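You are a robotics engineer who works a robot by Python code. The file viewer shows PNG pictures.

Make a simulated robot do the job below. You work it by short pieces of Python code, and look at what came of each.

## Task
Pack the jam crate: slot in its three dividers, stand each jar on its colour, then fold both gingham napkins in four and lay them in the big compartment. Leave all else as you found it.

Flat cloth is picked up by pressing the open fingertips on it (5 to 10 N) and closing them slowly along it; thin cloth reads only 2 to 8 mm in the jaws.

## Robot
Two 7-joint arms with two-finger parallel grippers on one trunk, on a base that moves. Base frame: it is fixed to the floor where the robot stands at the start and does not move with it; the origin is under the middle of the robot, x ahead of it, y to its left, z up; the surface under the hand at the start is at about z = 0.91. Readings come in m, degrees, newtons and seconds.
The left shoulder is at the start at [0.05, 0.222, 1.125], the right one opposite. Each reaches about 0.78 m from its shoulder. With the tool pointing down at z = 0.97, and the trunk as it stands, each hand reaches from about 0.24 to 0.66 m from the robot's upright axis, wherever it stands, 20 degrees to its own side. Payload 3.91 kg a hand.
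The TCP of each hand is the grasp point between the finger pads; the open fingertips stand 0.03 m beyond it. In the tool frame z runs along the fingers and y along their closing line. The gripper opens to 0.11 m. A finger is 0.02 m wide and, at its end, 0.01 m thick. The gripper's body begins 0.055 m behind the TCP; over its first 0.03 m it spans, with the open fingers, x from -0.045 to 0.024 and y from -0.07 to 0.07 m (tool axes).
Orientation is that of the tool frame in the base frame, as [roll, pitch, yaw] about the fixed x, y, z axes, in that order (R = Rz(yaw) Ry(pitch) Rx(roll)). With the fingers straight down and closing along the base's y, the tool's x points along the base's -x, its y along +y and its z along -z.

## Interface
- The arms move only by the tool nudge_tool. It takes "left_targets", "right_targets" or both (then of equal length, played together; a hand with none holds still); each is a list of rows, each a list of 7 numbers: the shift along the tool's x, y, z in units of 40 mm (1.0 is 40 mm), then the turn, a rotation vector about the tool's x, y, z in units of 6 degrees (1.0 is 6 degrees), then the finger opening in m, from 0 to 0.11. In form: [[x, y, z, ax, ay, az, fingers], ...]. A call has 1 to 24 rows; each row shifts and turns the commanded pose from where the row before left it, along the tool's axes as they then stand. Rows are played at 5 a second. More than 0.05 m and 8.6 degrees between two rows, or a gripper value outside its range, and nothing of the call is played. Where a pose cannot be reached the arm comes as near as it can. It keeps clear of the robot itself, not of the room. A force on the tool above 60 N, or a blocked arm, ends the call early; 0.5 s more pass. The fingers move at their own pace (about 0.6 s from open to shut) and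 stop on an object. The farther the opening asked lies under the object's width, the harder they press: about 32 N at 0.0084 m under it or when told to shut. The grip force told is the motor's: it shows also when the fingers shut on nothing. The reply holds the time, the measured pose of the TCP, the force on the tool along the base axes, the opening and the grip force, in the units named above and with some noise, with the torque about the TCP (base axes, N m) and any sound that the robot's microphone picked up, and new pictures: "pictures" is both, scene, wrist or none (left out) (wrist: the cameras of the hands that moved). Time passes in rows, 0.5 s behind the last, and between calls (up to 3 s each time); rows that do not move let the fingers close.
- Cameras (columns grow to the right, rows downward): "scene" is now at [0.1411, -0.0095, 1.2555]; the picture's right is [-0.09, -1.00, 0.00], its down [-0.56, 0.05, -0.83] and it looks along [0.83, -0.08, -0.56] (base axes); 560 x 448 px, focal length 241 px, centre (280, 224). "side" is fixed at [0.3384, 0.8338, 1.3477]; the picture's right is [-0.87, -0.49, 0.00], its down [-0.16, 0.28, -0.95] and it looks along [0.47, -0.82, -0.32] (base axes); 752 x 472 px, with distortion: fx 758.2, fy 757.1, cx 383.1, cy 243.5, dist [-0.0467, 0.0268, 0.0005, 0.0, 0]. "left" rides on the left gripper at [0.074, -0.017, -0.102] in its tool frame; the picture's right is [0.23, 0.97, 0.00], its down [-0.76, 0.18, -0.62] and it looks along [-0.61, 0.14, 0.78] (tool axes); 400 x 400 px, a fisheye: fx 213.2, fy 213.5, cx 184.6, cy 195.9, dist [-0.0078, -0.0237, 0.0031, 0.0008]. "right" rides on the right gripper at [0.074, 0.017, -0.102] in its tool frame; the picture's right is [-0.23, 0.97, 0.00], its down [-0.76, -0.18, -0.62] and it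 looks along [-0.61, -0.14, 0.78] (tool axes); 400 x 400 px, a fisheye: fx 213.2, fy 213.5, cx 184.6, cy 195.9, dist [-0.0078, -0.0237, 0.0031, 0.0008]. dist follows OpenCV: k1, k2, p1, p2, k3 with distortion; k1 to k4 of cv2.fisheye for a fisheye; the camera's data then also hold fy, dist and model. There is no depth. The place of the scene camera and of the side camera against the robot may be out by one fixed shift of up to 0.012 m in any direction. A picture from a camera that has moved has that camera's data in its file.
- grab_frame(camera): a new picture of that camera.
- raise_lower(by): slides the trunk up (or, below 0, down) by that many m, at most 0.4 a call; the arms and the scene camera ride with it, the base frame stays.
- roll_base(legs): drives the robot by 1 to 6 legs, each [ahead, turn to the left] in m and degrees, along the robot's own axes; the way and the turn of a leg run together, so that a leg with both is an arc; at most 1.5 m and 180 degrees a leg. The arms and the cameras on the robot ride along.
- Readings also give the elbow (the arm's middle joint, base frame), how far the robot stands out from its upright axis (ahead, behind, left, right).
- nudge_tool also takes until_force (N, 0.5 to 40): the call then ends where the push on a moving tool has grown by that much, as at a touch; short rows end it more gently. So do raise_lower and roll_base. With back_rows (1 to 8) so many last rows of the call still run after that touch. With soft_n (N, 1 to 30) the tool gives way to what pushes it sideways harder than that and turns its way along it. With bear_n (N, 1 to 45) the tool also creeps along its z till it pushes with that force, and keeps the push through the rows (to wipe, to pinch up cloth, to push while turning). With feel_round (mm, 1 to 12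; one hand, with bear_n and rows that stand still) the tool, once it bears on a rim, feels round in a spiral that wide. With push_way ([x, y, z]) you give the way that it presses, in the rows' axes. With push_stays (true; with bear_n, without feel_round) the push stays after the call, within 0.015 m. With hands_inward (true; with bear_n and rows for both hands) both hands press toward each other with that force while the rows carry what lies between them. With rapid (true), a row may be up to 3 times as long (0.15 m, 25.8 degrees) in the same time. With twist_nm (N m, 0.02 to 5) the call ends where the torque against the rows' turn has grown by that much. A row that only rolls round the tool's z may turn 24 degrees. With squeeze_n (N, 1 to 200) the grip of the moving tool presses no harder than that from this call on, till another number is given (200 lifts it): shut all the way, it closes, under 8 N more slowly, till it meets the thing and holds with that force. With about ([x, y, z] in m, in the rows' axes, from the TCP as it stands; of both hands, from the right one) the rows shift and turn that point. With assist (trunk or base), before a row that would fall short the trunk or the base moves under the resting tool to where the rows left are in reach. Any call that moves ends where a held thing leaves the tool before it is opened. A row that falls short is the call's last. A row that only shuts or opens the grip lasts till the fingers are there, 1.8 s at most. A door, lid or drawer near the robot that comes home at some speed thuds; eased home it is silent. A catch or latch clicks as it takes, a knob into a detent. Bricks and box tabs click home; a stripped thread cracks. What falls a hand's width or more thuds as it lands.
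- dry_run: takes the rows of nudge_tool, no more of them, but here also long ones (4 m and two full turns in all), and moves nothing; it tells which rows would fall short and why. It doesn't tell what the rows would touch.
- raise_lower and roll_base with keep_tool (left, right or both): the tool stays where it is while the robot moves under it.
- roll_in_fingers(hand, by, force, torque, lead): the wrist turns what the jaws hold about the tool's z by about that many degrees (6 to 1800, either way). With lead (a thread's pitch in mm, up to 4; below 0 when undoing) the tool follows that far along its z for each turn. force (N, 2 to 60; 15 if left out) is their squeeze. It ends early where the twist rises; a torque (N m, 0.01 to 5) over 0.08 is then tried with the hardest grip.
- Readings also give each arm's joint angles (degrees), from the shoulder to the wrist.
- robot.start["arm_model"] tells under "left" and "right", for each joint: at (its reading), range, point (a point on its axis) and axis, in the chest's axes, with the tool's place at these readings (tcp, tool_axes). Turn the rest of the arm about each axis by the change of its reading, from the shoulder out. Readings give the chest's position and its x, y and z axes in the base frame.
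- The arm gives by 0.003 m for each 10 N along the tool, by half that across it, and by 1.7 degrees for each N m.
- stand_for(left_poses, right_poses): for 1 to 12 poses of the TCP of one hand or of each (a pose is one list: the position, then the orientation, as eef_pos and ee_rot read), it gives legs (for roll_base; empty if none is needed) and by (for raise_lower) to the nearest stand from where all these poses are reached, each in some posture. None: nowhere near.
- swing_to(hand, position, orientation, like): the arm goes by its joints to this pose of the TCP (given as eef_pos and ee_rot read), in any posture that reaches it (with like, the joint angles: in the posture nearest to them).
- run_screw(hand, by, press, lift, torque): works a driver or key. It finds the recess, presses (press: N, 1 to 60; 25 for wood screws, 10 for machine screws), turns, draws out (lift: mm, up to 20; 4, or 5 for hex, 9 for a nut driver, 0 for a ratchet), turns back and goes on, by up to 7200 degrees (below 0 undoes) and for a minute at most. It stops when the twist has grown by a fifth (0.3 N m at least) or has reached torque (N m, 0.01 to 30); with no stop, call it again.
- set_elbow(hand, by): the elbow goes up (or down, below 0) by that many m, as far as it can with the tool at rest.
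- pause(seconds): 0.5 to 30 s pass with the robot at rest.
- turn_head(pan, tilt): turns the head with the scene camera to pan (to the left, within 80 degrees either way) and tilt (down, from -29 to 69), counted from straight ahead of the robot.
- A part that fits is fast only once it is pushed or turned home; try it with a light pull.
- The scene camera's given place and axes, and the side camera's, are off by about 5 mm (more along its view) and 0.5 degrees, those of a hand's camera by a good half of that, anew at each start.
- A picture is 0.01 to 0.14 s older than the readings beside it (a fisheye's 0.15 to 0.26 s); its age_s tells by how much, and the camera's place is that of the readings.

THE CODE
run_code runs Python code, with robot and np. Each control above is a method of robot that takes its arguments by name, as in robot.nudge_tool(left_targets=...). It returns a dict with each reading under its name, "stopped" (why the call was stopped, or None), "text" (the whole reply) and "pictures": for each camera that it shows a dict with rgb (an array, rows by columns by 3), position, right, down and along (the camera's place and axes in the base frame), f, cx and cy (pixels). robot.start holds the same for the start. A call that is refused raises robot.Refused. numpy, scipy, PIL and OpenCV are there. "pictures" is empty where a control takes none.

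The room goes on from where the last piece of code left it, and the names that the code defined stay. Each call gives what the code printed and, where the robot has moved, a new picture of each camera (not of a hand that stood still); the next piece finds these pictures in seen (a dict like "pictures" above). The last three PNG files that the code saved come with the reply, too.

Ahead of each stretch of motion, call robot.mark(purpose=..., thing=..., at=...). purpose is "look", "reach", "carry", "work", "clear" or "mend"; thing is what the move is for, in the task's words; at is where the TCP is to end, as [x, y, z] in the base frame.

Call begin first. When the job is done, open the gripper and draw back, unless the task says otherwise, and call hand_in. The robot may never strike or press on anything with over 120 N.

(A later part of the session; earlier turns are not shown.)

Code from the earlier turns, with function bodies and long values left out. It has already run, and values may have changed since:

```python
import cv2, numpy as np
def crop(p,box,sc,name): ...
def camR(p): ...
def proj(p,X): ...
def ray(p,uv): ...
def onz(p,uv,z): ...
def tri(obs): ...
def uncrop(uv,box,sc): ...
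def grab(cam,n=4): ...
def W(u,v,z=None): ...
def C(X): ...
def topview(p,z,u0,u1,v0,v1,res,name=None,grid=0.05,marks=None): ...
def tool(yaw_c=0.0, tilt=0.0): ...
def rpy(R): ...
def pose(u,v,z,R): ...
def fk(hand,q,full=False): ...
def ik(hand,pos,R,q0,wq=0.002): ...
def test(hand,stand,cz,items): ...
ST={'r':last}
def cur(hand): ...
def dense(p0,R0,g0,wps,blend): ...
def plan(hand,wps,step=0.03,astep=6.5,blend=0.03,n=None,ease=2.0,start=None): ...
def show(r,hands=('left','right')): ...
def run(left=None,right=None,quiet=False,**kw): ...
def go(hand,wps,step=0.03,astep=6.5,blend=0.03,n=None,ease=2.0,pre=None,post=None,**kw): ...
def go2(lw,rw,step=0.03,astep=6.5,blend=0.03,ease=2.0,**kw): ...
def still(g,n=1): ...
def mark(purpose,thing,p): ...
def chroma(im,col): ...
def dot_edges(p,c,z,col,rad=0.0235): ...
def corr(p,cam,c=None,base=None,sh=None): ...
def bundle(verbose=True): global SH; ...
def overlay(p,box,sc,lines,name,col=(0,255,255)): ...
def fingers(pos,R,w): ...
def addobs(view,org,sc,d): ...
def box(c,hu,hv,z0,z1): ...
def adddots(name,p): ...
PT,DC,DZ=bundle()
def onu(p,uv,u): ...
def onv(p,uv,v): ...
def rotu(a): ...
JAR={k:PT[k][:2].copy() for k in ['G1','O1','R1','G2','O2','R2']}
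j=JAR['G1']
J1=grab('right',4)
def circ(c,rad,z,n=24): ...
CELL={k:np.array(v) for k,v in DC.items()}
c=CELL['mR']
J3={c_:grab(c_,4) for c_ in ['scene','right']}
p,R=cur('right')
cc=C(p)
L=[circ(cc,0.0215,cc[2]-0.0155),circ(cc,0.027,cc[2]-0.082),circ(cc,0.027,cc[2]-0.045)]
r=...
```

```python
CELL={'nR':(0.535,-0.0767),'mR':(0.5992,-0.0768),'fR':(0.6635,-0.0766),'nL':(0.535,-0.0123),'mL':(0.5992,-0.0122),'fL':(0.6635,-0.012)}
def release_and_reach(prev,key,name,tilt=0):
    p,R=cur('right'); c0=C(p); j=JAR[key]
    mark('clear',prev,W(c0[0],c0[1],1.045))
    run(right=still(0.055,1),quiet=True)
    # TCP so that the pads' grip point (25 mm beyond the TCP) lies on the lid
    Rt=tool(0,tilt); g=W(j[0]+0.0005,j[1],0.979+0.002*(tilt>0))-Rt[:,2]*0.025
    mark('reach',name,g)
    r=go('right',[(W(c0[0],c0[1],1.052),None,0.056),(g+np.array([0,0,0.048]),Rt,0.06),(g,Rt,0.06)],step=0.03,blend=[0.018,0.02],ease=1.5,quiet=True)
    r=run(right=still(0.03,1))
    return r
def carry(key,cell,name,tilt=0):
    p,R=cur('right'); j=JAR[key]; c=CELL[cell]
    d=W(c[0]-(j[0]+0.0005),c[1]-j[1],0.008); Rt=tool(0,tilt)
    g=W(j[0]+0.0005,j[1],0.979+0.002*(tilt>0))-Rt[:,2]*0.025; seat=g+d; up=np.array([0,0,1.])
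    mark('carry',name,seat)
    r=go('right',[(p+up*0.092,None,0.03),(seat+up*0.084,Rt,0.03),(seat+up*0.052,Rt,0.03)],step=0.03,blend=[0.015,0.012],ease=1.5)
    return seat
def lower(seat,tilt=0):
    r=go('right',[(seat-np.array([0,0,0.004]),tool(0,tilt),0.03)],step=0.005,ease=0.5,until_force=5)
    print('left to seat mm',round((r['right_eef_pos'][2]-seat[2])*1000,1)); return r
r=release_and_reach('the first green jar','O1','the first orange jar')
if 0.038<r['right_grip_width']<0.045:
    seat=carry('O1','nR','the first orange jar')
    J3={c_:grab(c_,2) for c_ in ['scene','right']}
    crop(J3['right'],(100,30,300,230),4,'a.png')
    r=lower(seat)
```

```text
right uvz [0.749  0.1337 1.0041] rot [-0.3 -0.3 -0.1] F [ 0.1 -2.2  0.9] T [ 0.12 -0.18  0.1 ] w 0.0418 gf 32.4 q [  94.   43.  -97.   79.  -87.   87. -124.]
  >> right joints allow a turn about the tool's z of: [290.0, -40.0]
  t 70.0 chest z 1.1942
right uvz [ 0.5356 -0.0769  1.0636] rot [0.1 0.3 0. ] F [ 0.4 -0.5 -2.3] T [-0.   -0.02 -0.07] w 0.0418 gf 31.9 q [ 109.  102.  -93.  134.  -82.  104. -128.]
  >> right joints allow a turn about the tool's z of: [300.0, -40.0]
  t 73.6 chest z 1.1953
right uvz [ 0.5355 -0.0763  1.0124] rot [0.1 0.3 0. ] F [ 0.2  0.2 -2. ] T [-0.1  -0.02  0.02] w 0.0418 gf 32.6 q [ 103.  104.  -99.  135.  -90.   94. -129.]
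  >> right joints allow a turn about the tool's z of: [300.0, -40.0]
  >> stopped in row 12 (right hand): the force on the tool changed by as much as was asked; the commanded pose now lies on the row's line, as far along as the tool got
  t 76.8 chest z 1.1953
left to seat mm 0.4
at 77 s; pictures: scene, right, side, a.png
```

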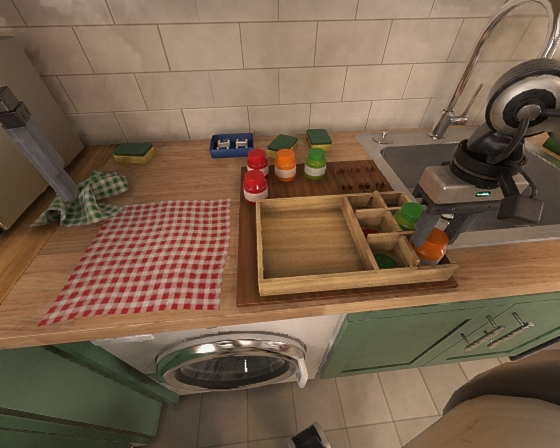

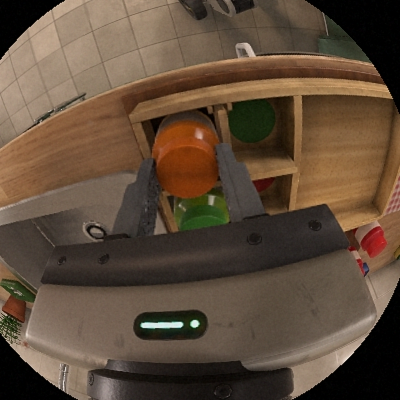

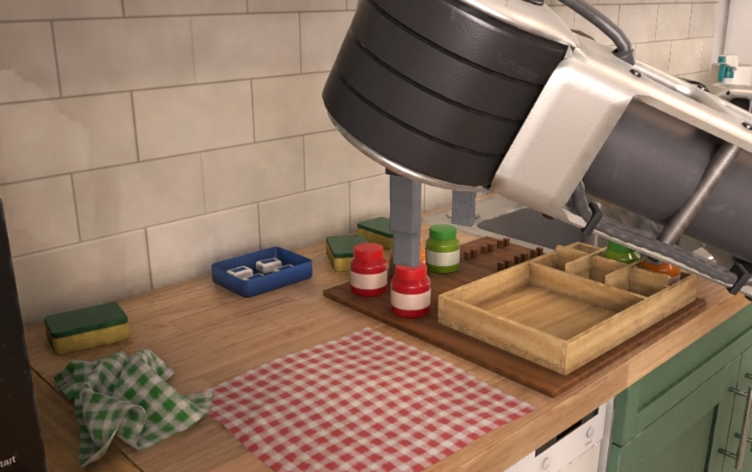

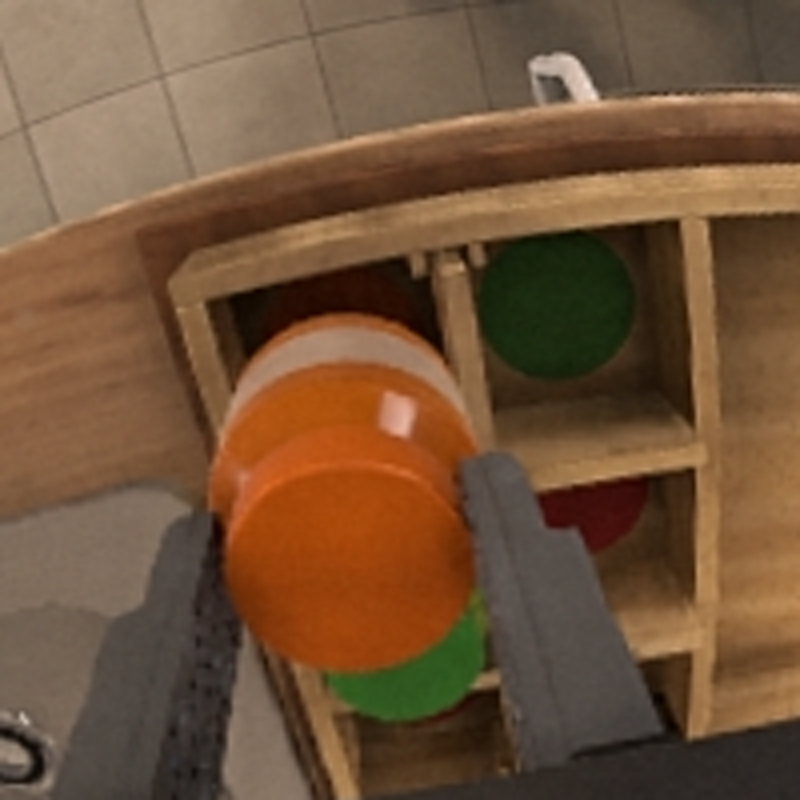

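```python
r=release_and_reach('the first orange jar','R1','the first red jar')
if 0.038<r['right_grip_width']<0.045:
    seat=carry('R1','mL','the first red jar')
    J3={c_:grab(c_,2) for c_ in ['right']}
    crop(J3['right'],(100,30,300,230),4,'a.png')
    r=lower(seat)
```

```text
right uvz [0.7498 0.212  1.0061] rot [ 0.  -0.5  0. ] F [ 0.1 -0.7 -0.6] T [-0.02 -0.21 -0.09] w 0.0416 gf 32.1 q [  94.   30.  -97.   70.  -85.   86. -120.]
  >> right joints allow a turn about the tool's z of: [290.0, -50.0]
  t 81.5 chest z 1.1954
right uvz [ 0.5995 -0.0127  1.0648] rot [-0.   0.2  0. ] F [-0.1 -0.4 -0.9] T [0.17 0.09 0.07] w 0.0416 gf 31.9 q [ 104.   82.  -92.  122.  -82.   99. -120.]
  >> right joints allow a turn about the tool's z of: [290.0, -50.0]
  t 84.9 chest z 1.1953
right uvz [ 0.5991 -0.0124  1.0142] rot [ 0.  0. -0.] F [-0.3 -0.5  1.6] T [0.03 0.17 0.08] w 0.0416 gf 32.1 q [  97.   84.  -95.  124.  -89.   91. -120.]
  >> right joints allow a turn about the tool's z of: [290.0, -50.0]
  >> stopped in row 12 (right hand): the force on the tool changed by as much as was asked; the commanded pose now lies on the row's line, as far along as the tool got
  t 87.9 chest z 1.1952
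left to seat mm 2.2
at 88 s; pictures: scene, right, side, a.png
```

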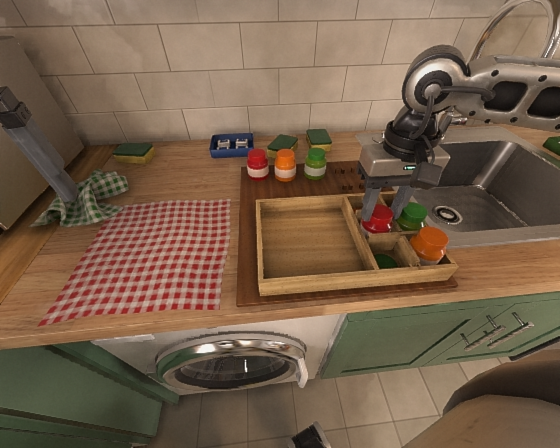

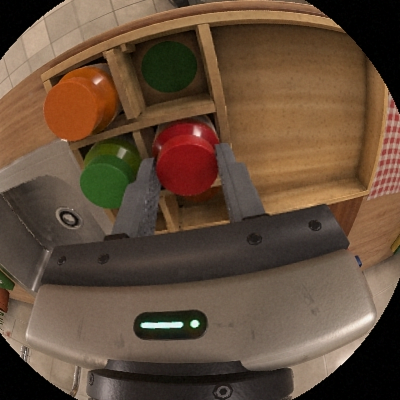

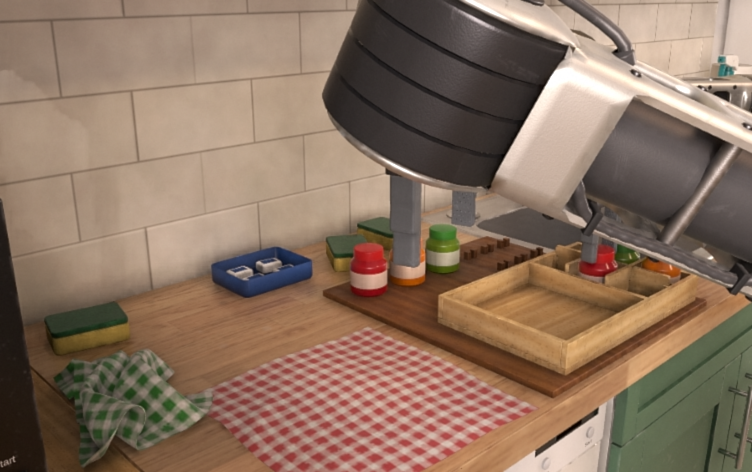

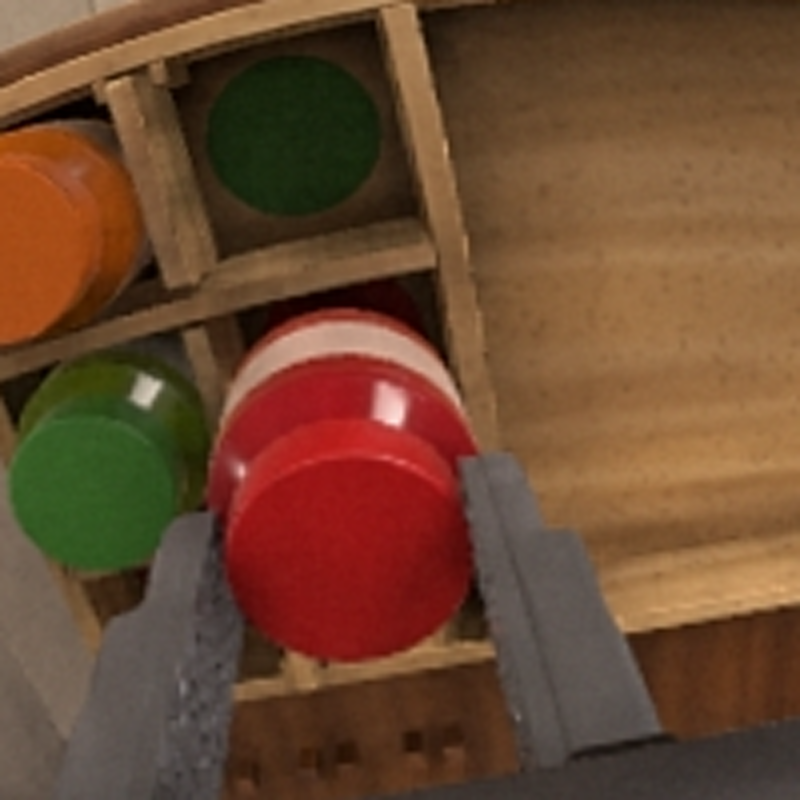

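```python
r=release_and_reach('the first red jar','G2','the second green jar'); zg=r['right_eef_pos'][2]
if 0.038<r['right_grip_width']<0.045:
    seat=carry('G2','nL','the second green jar')
    J3={c_:grab(c_,2) for c_ in ['right']}
    crop(J3['right'],(100,30,300,230),4,'a.png')
    r=lower(seat); print('rise',r['right_eef_pos'][2]-zg)
```

```text
right uvz [0.8348 0.0564 1.0045] rot [ 0.  0. -0.] F [-0.3 -1.1  0.2] T [-0.03  0.14 -0.03] w 0.0418 gf 31.7 q [  91.   39.  -93.   50.  -88.   89. -149.]
  >> right joints allow a turn about the tool's z of: [320.0, -20.0]
  t 92.1 chest z 1.1957
right uvz [ 0.5346 -0.012   1.0633] rot [ 0.  0. -0.] F [-1.  -0.6 -2.2] T [ 0.29 -0.21  0.  ] w 0.0418 gf 32.0 q [ 102.   90.  -87.  137.  -79.  100. -112.]
  >> right joints allow a turn about the tool's z of: [280.0, -60.0]
  t 95.7 chest z 1.1945
right uvz [ 0.5352 -0.012   1.0127] rot [-0.  -0.1  0. ] F [-1.6 -0.2 -2.4] T [ 0.18 -0.2  -0.01] w 0.0418 gf 31.8 q [  94.   91.  -92.  138.  -88.   91. -113.]
  >> right joints allow a turn about the tool's z of: [280.0, -60.0]
  >> stopped in row 12 (right hand): the force on the tool changed by as much as was asked; the commanded pose now lies on the row's line, as far along as the tool got
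  t 98.8 chest z 1.1944
left to seat mm 0.7
rise 0.008199999999999985
at 99 s; pictures: scene, right, side, a.png
```

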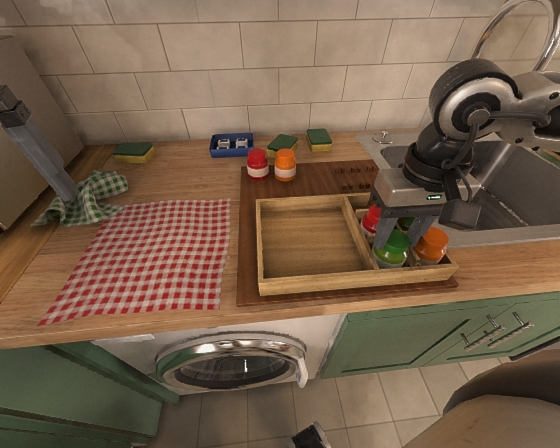

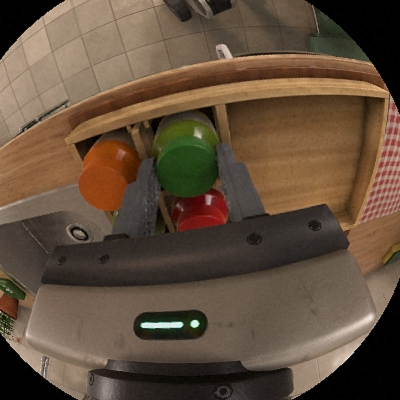

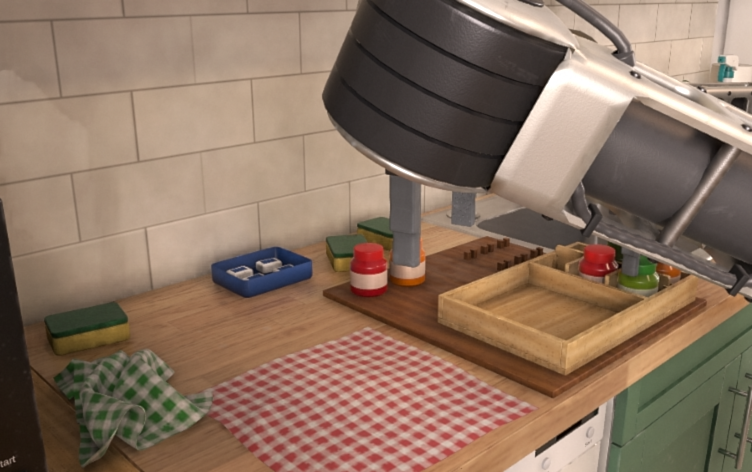

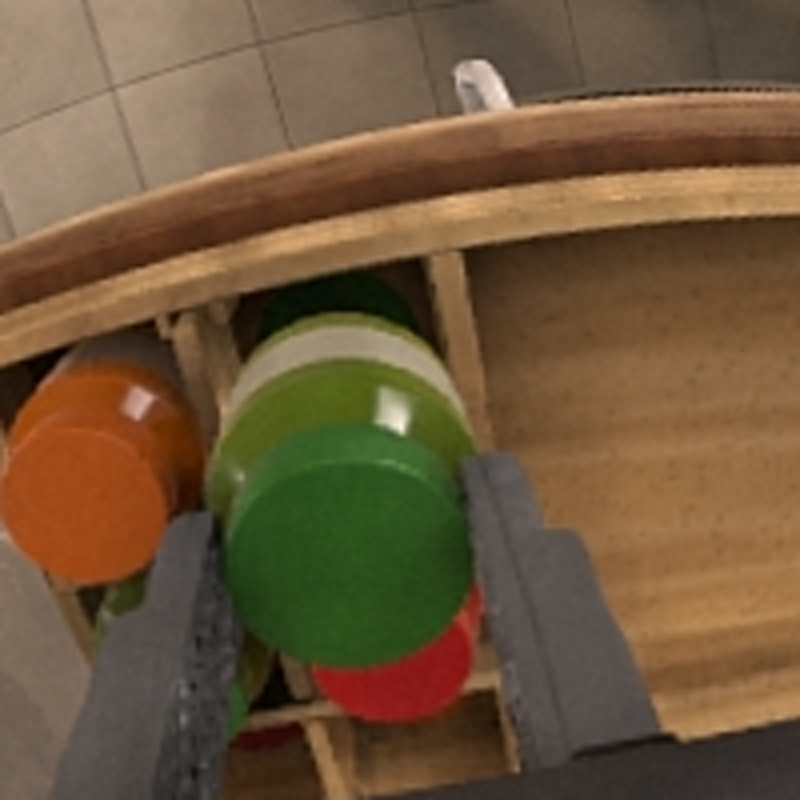

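```python
r=release_and_reach('the second green jar','O2','the second orange jar'); zg=r['right_eef_pos'][2]
if 0.038<r['right_grip_width']<0.045:
    seat=carry('O2','fL','the second orange jar')
    J3={c_:grab(c_,2) for c_ in ['right']}
    crop(J3['right'],(100,30,300,230),4,'a.png')
    r=lower(seat); print('rise',r['right_eef_pos'][2]-zg)
j=JAR['R2']; Rt=tool(0,12); g=W(j[0]+0.0005,j[1],0.981)-Rt[:,2]*0.025
rows=plan('right',[(cur('right')[0]+[0,0,0.04],None,0.056),(g+[0,0,0.048],Rt,0.06),(g,Rt,0.06),(g+[0,0,0.09],Rt,0.06)])
print(robot.dry_run(right_targets=rows)['text'])
```

```text
right uvz [0.8335 0.135  1.0046] rot [ 0.  0. -0.] F [-0.7 -1.  -0.1] T [-0.09 -0.25  0.17] w 0.0416 gf 31.6 q [  90.   28.  -89.   43.  -91.   90. -145.]
  >> right joints allow a turn about the tool's z of: [310.0, -20.0]
  t 103.6 chest z 1.1954
right uvz [ 0.6641 -0.0118  1.0627] rot [-0.   0.   0.1] F [-0.3 -1.3 -2.8] T [ 0.15 -0.02  0.22] w 0.0416 gf 32.2 q [  97.   75.  -87.  107.  -85.   99. -127.]
  >> right joints allow a turn about the tool's z of: [300.0, -40.0]
  t 106.6 chest z 1.194
right uvz [ 0.6635 -0.0122  1.0425] rot [0.  0.1 0. ] F [-1.4 -1.5 -2.6] T [ 0.26 -0.    0.12] w 0.0416 gf 31.5 q [  94.   75.  -88.  108.  -87.   96. -128.]
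  >> right joints allow a turn about the tool's z of: [300.0, -40.0]
  >> stopped in row 7 (right hand): the force on the tool changed by as much as was asked; the commanded pose now lies on the row's line, as far along as the tool got
  t 108.5 chest z 1.194
left to seat mm 30.5
rise 0.037900000000000045
every row is in reach
at 108 s; pictures: scene, right, side, a.png
```

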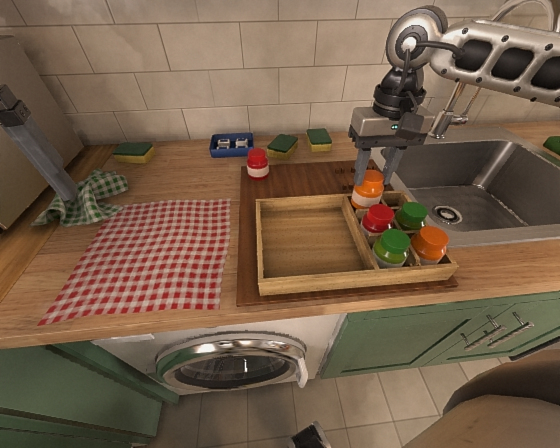

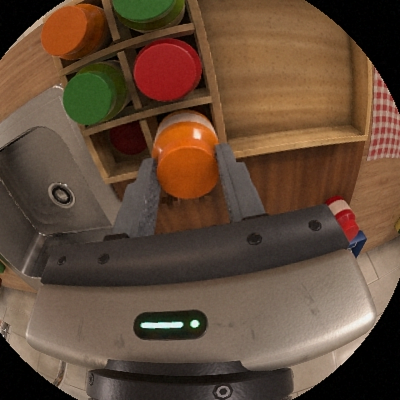

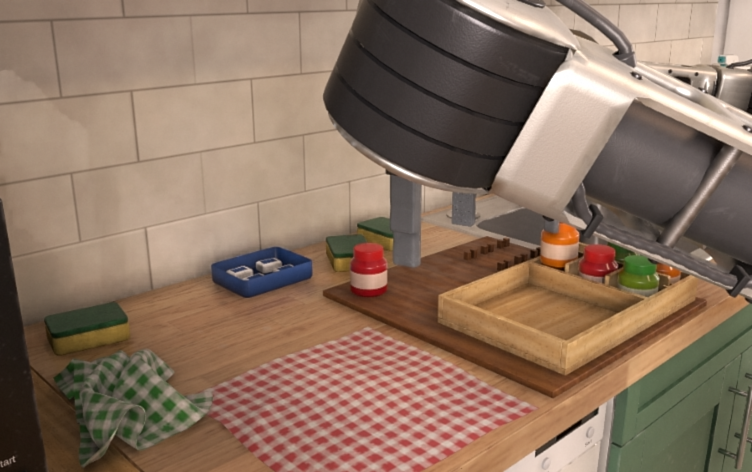

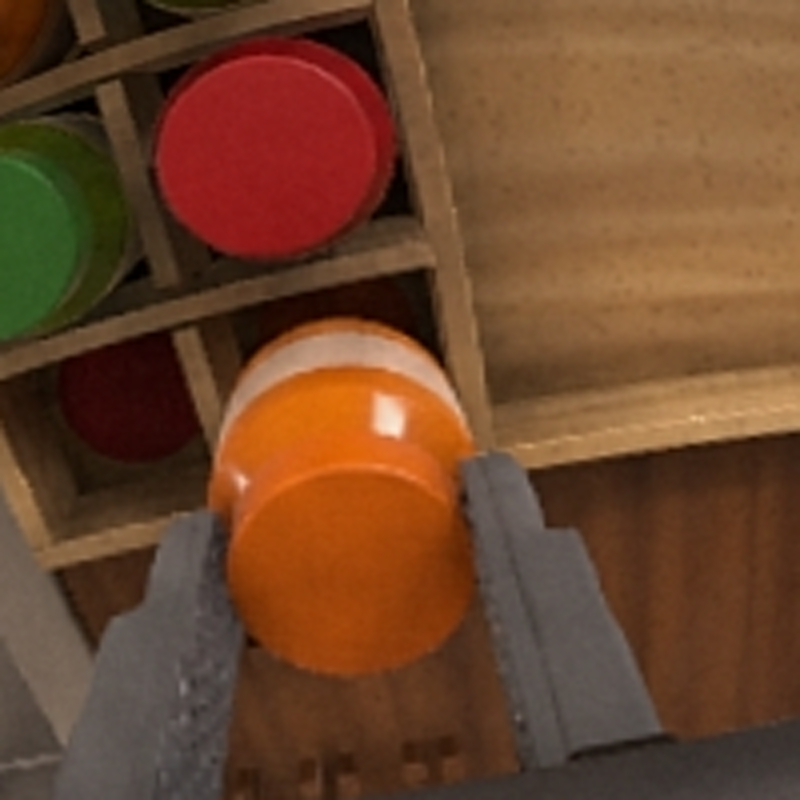

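```python
J4={c_:grab(c_,4) for c_ in ['right','side','scene']}
p,R=cur('right'); cc=C(p)
L=[circ(cc,0.0215,cc[2]-0.0205),circ(cc,0.027,cc[2]-0.0865)]
L+=[[W(0.6895,0.03,0.9555),W(0.6895,-0.105,0.9555)],[W(0.6345,0.016,0.969),W(0.6345,-0.105,0.969)],[W(0.69,0.0165,0.9555),W(0.57,0.0165,0.9555)]]
overlay(corr(J4['right'],'right'),(110,70,270,220),8,L,'a.png')
overlay(corr(J4['side'],'side'),(520,210,610,290),12,L,'b.png')
```

```text
at 108 s; pictures: a.png, b.png
```

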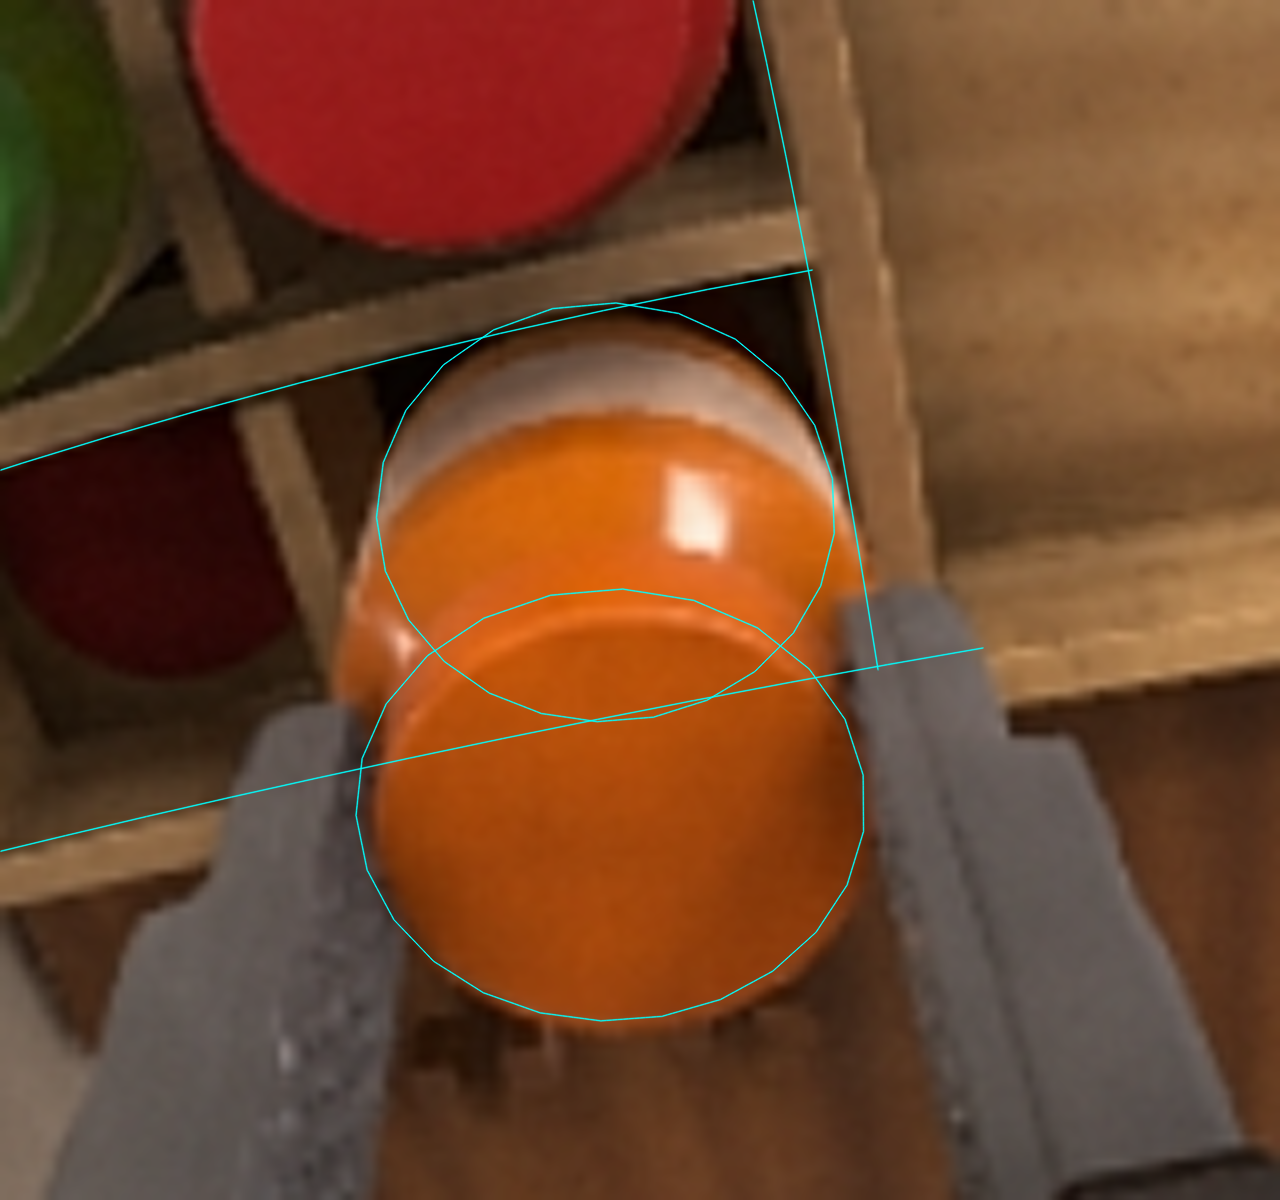

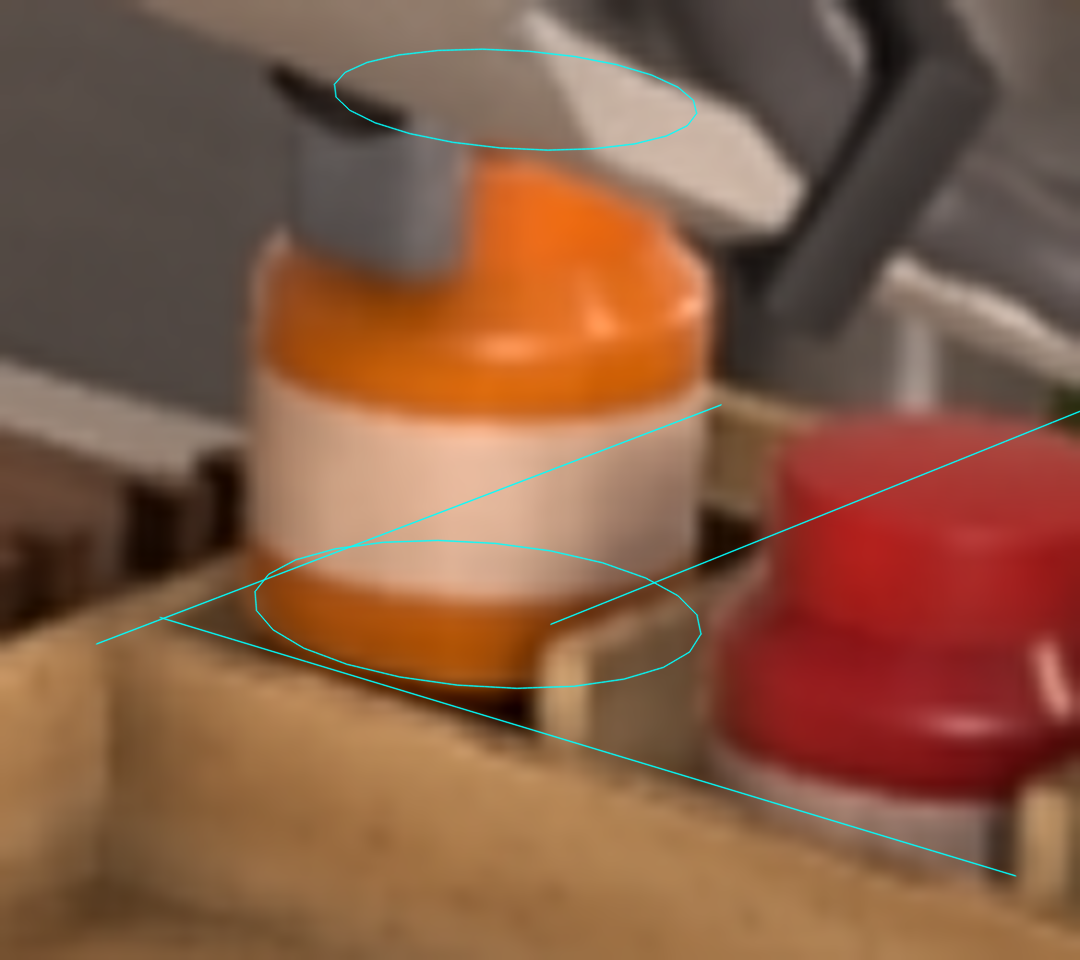

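```python
mark('mend','the second orange jar',W(0.6606,-0.0122,1.0126))
r=go('right',[(W(0.6606,-0.0122,1.0432),tool(0),0.03),(W(0.6606,-0.0122,1.008),tool(0),0.03)],step=0.004,blend=0.0,ease=0.5,until_force=6)
print('rise',r['right_eef_pos'][2]-zg)
```

```text
right uvz [ 0.6611 -0.0119  1.0125] rot [ 0.1 -0.1  0. ] F [-0.3 -1.9  0.5] T [0.42 0.02 0.  ] w 0.0416 gf 32.0 q [  91.   76.  -89.  109.  -89.   91. -127.]
  >> right joints allow a turn about the tool's z of: [290.0, -40.0]
  >> stopped in row 11 (right hand): the force on the tool changed by as much as was asked; the commanded pose now lies on the row's line, as far along as the tool got
  t 111.3 chest z 1.194
rise 0.007900000000000018
at 111 s; pictures: scene, right, side
```

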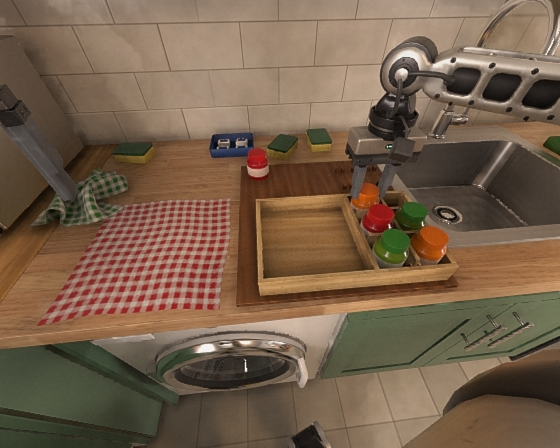

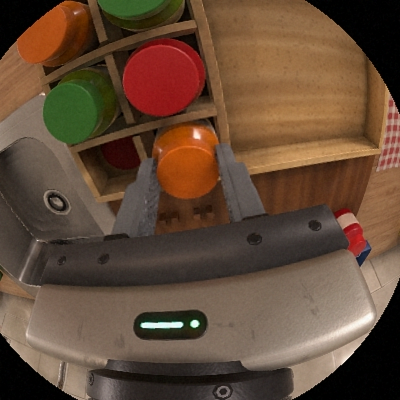

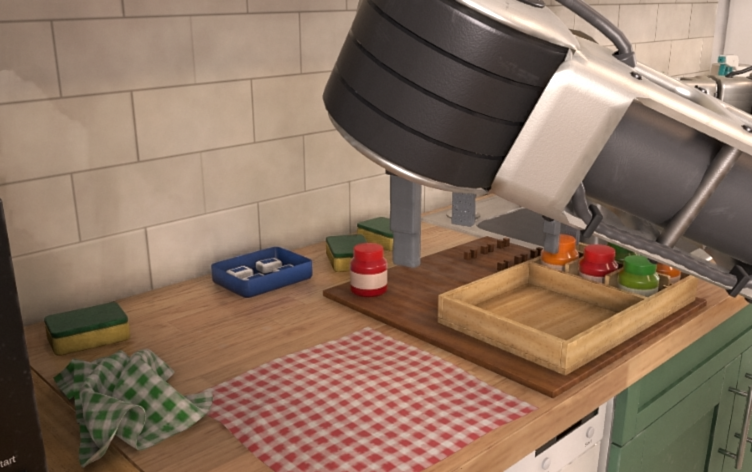

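```python
CELL['fR']=(0.6618,-0.0766); JAR['R2']=JAR['R2']+np.array([0.001,0.0005])
r=release_and_reach('the second orange jar','R2','the second red jar',12); zg=r['right_eef_pos'][2]
if 0.038<r['right_grip_width']<0.045:
    seat=carry('R2','fR','the second red jar',12)
    J4={c_:grab(c_,4) for c_ in ['right','scene']}
    p,R=cur('right'); cc=C(p+R[:,2]*0.025); print(cc)
    zb=C(p)[2]-zg+0.9175
    L=[circ(cc,0.021,zb+0.067),circ(cc,0.027,zb)]
    L+=[[W(0.690,0.03,0.9555),W(0.690,-0.105,0.9555)],[W(0.6345,0.016,0.969),W(0.6345,-0.105,0.969)],[W(0.69,-0.1055,0.9555),W(0.57,-0.1055,0.9555)]]
    overlay(corr(J4['right'],'right'),(110,70,270,220),8,L,'a.png')
    overlay(corr(J4['scene'],'scene'),(350,140,450,240),10,L,'b.png')
```

```text
right uvz [0.8398 0.2044 1.0054] rot [ -3.9 -11.6   0.2] F [ 0.4 -1.1  1. ] T [-0.   -0.25  0.03] w 0.0416 gf 32.2 q [  90.   23.  -90.   50. -100.   82. -132.]
  >> right joints allow a turn about the tool's z of: [310.0, -40.0]
  t 115.7 chest z 1.1939
right uvz [ 0.6571 -0.0769  1.0647] rot [ -3.7 -11.4   0.9] F [ 0.9  0.5 -1.5] T [-0.03  0.05 -0.14] w 0.0416 gf 31.9 q [  95.   90.  -84.  116.  -94.   92. -135.]
  >> right joints allow a turn about the tool's z of: [300.0, -30.0]
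  t 119.5 chest z 1.1939
[ 0.6623 -0.0768  1.0402]
at 119 s; pictures: scene, right, side, a.png, b.png
```

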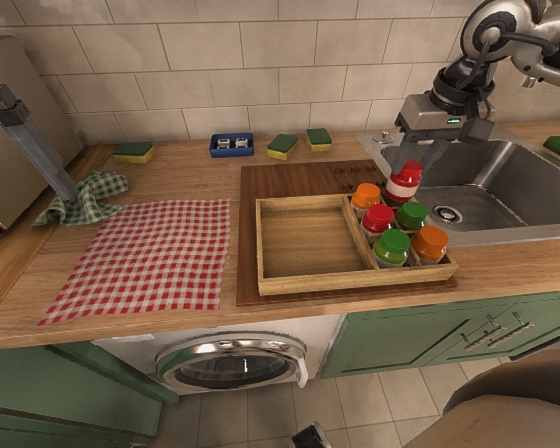

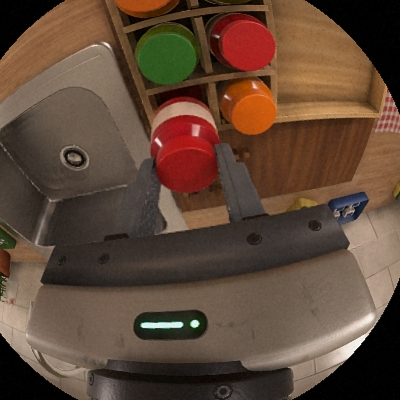

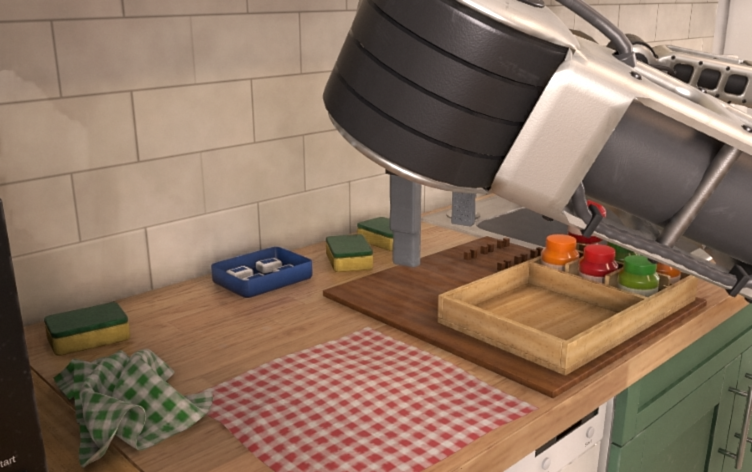

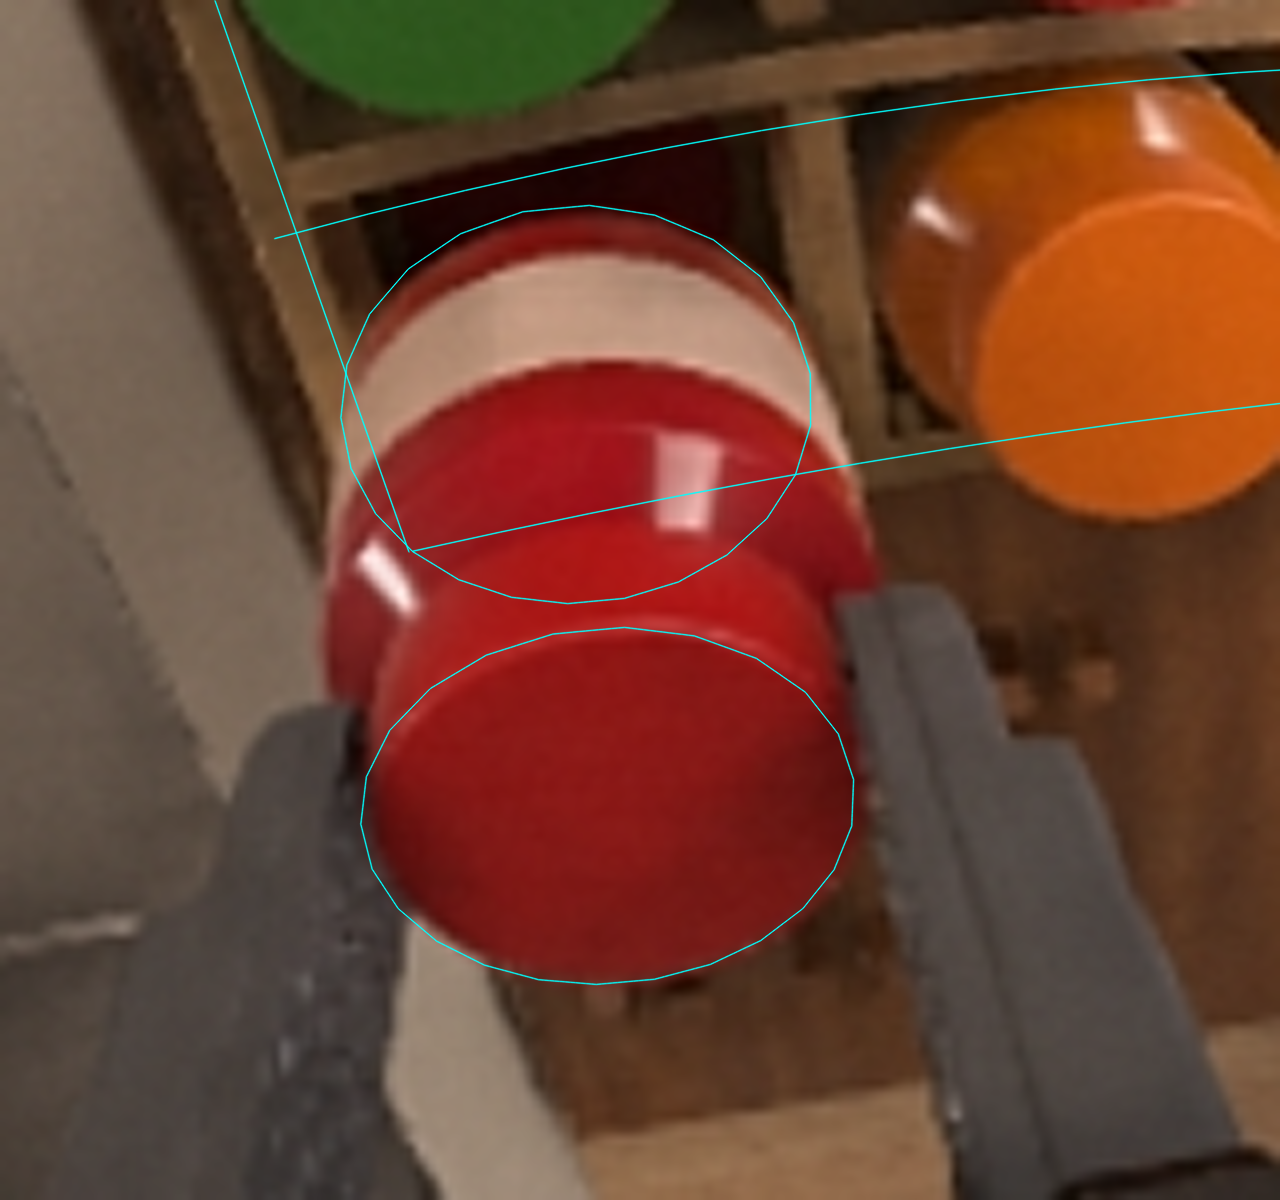

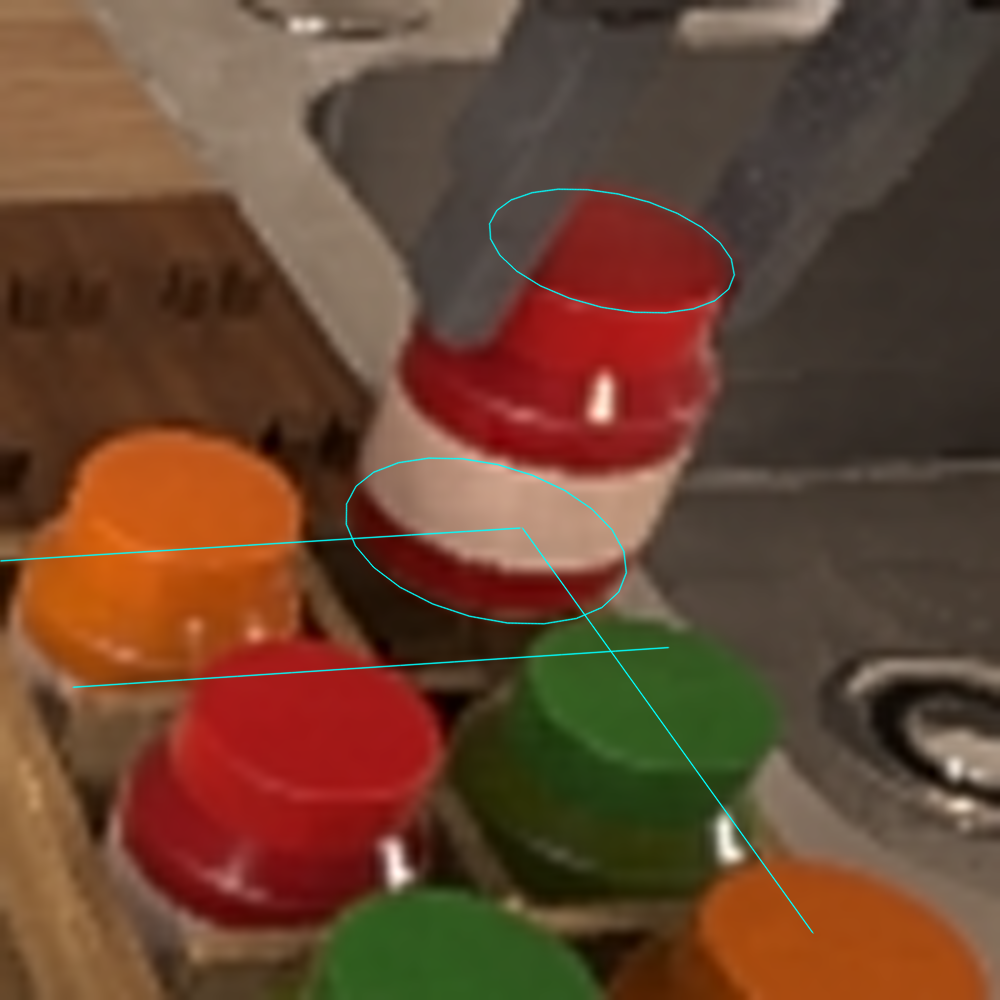

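```python
s2=seat+W(-0.0022,0,0)
mark('carry','the second red jar',s2)
r=go('right',[(s2+[0,0,0.047],tool(0,12),0.03),(s2-[0,0,0.003],tool(0,12),0.03)],step=0.005,blend=0.001,ease=0.5,until_force=5)
print('rise',r['right_eef_pos'][2]-zg)
```

```text
right uvz [ 0.6555 -0.0759  1.0133] rot [ -3.7 -11.4   0.4] F [-1.3 -1.9  1. ] T [ 0.13 -0.21  0.07] w 0.0416 gf 32.1 q [  89.   91.  -88.  118.  -98.   83. -133.]
  >> right joints allow a turn about the tool's z of: [300.0, -30.0]
  >> stopped in row 12 (right hand): the force on the tool changed by as much as was asked; the commanded pose now lies on the row's line, as far along as the tool got
  t 122.7 chest z 1.1938
rise 0.007900000000000018
at 123 s; pictures: scene, right, side
```

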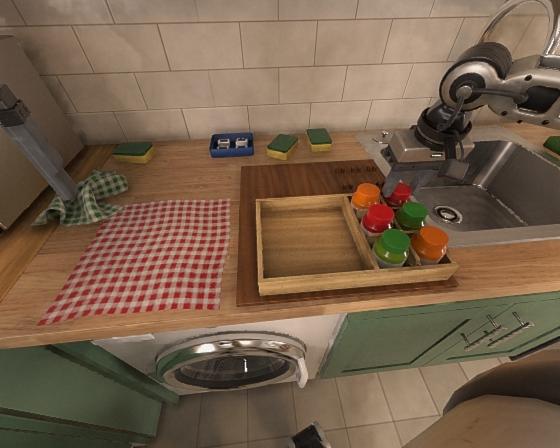

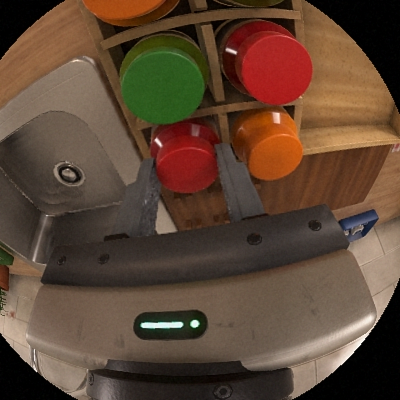

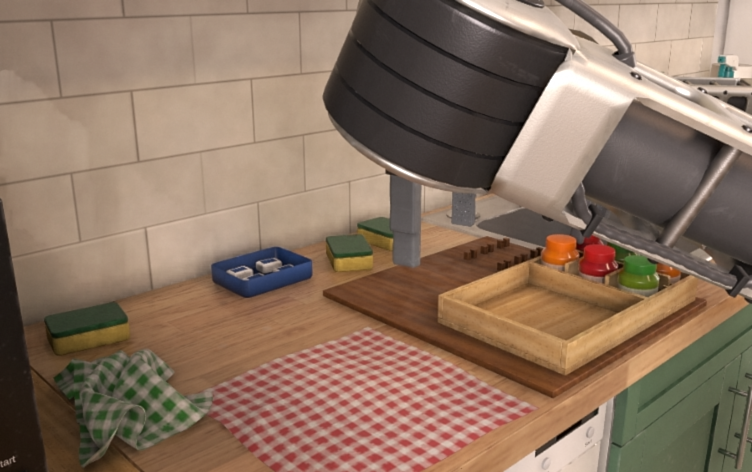

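```python
N0={c_:grab(c_,6) for c_ in ['scene','side','left']}
print(ST['r']['stands out'],ST['r']['robot x, y, heading'])
topview(corr(N0['scene'],'scene'),0.910,0.44,0.96,0.22,0.74,0.0005,'a.png',0.05)
topview(corr(N0['side'],'side'),0.910,0.44,0.96,0.22,0.74,0.0005,'b.png',0.05)
topview(corr(N0['left'],'left'),0.910,0.44,0.96,0.22,0.74,0.0005,'c.png',0.05)
```

```text
[0.43, 0.29, 0.44, 0.58] [0.2159, 0.1433, 2.3]
at 123 s; pictures: a.png, b.png, c.png
```

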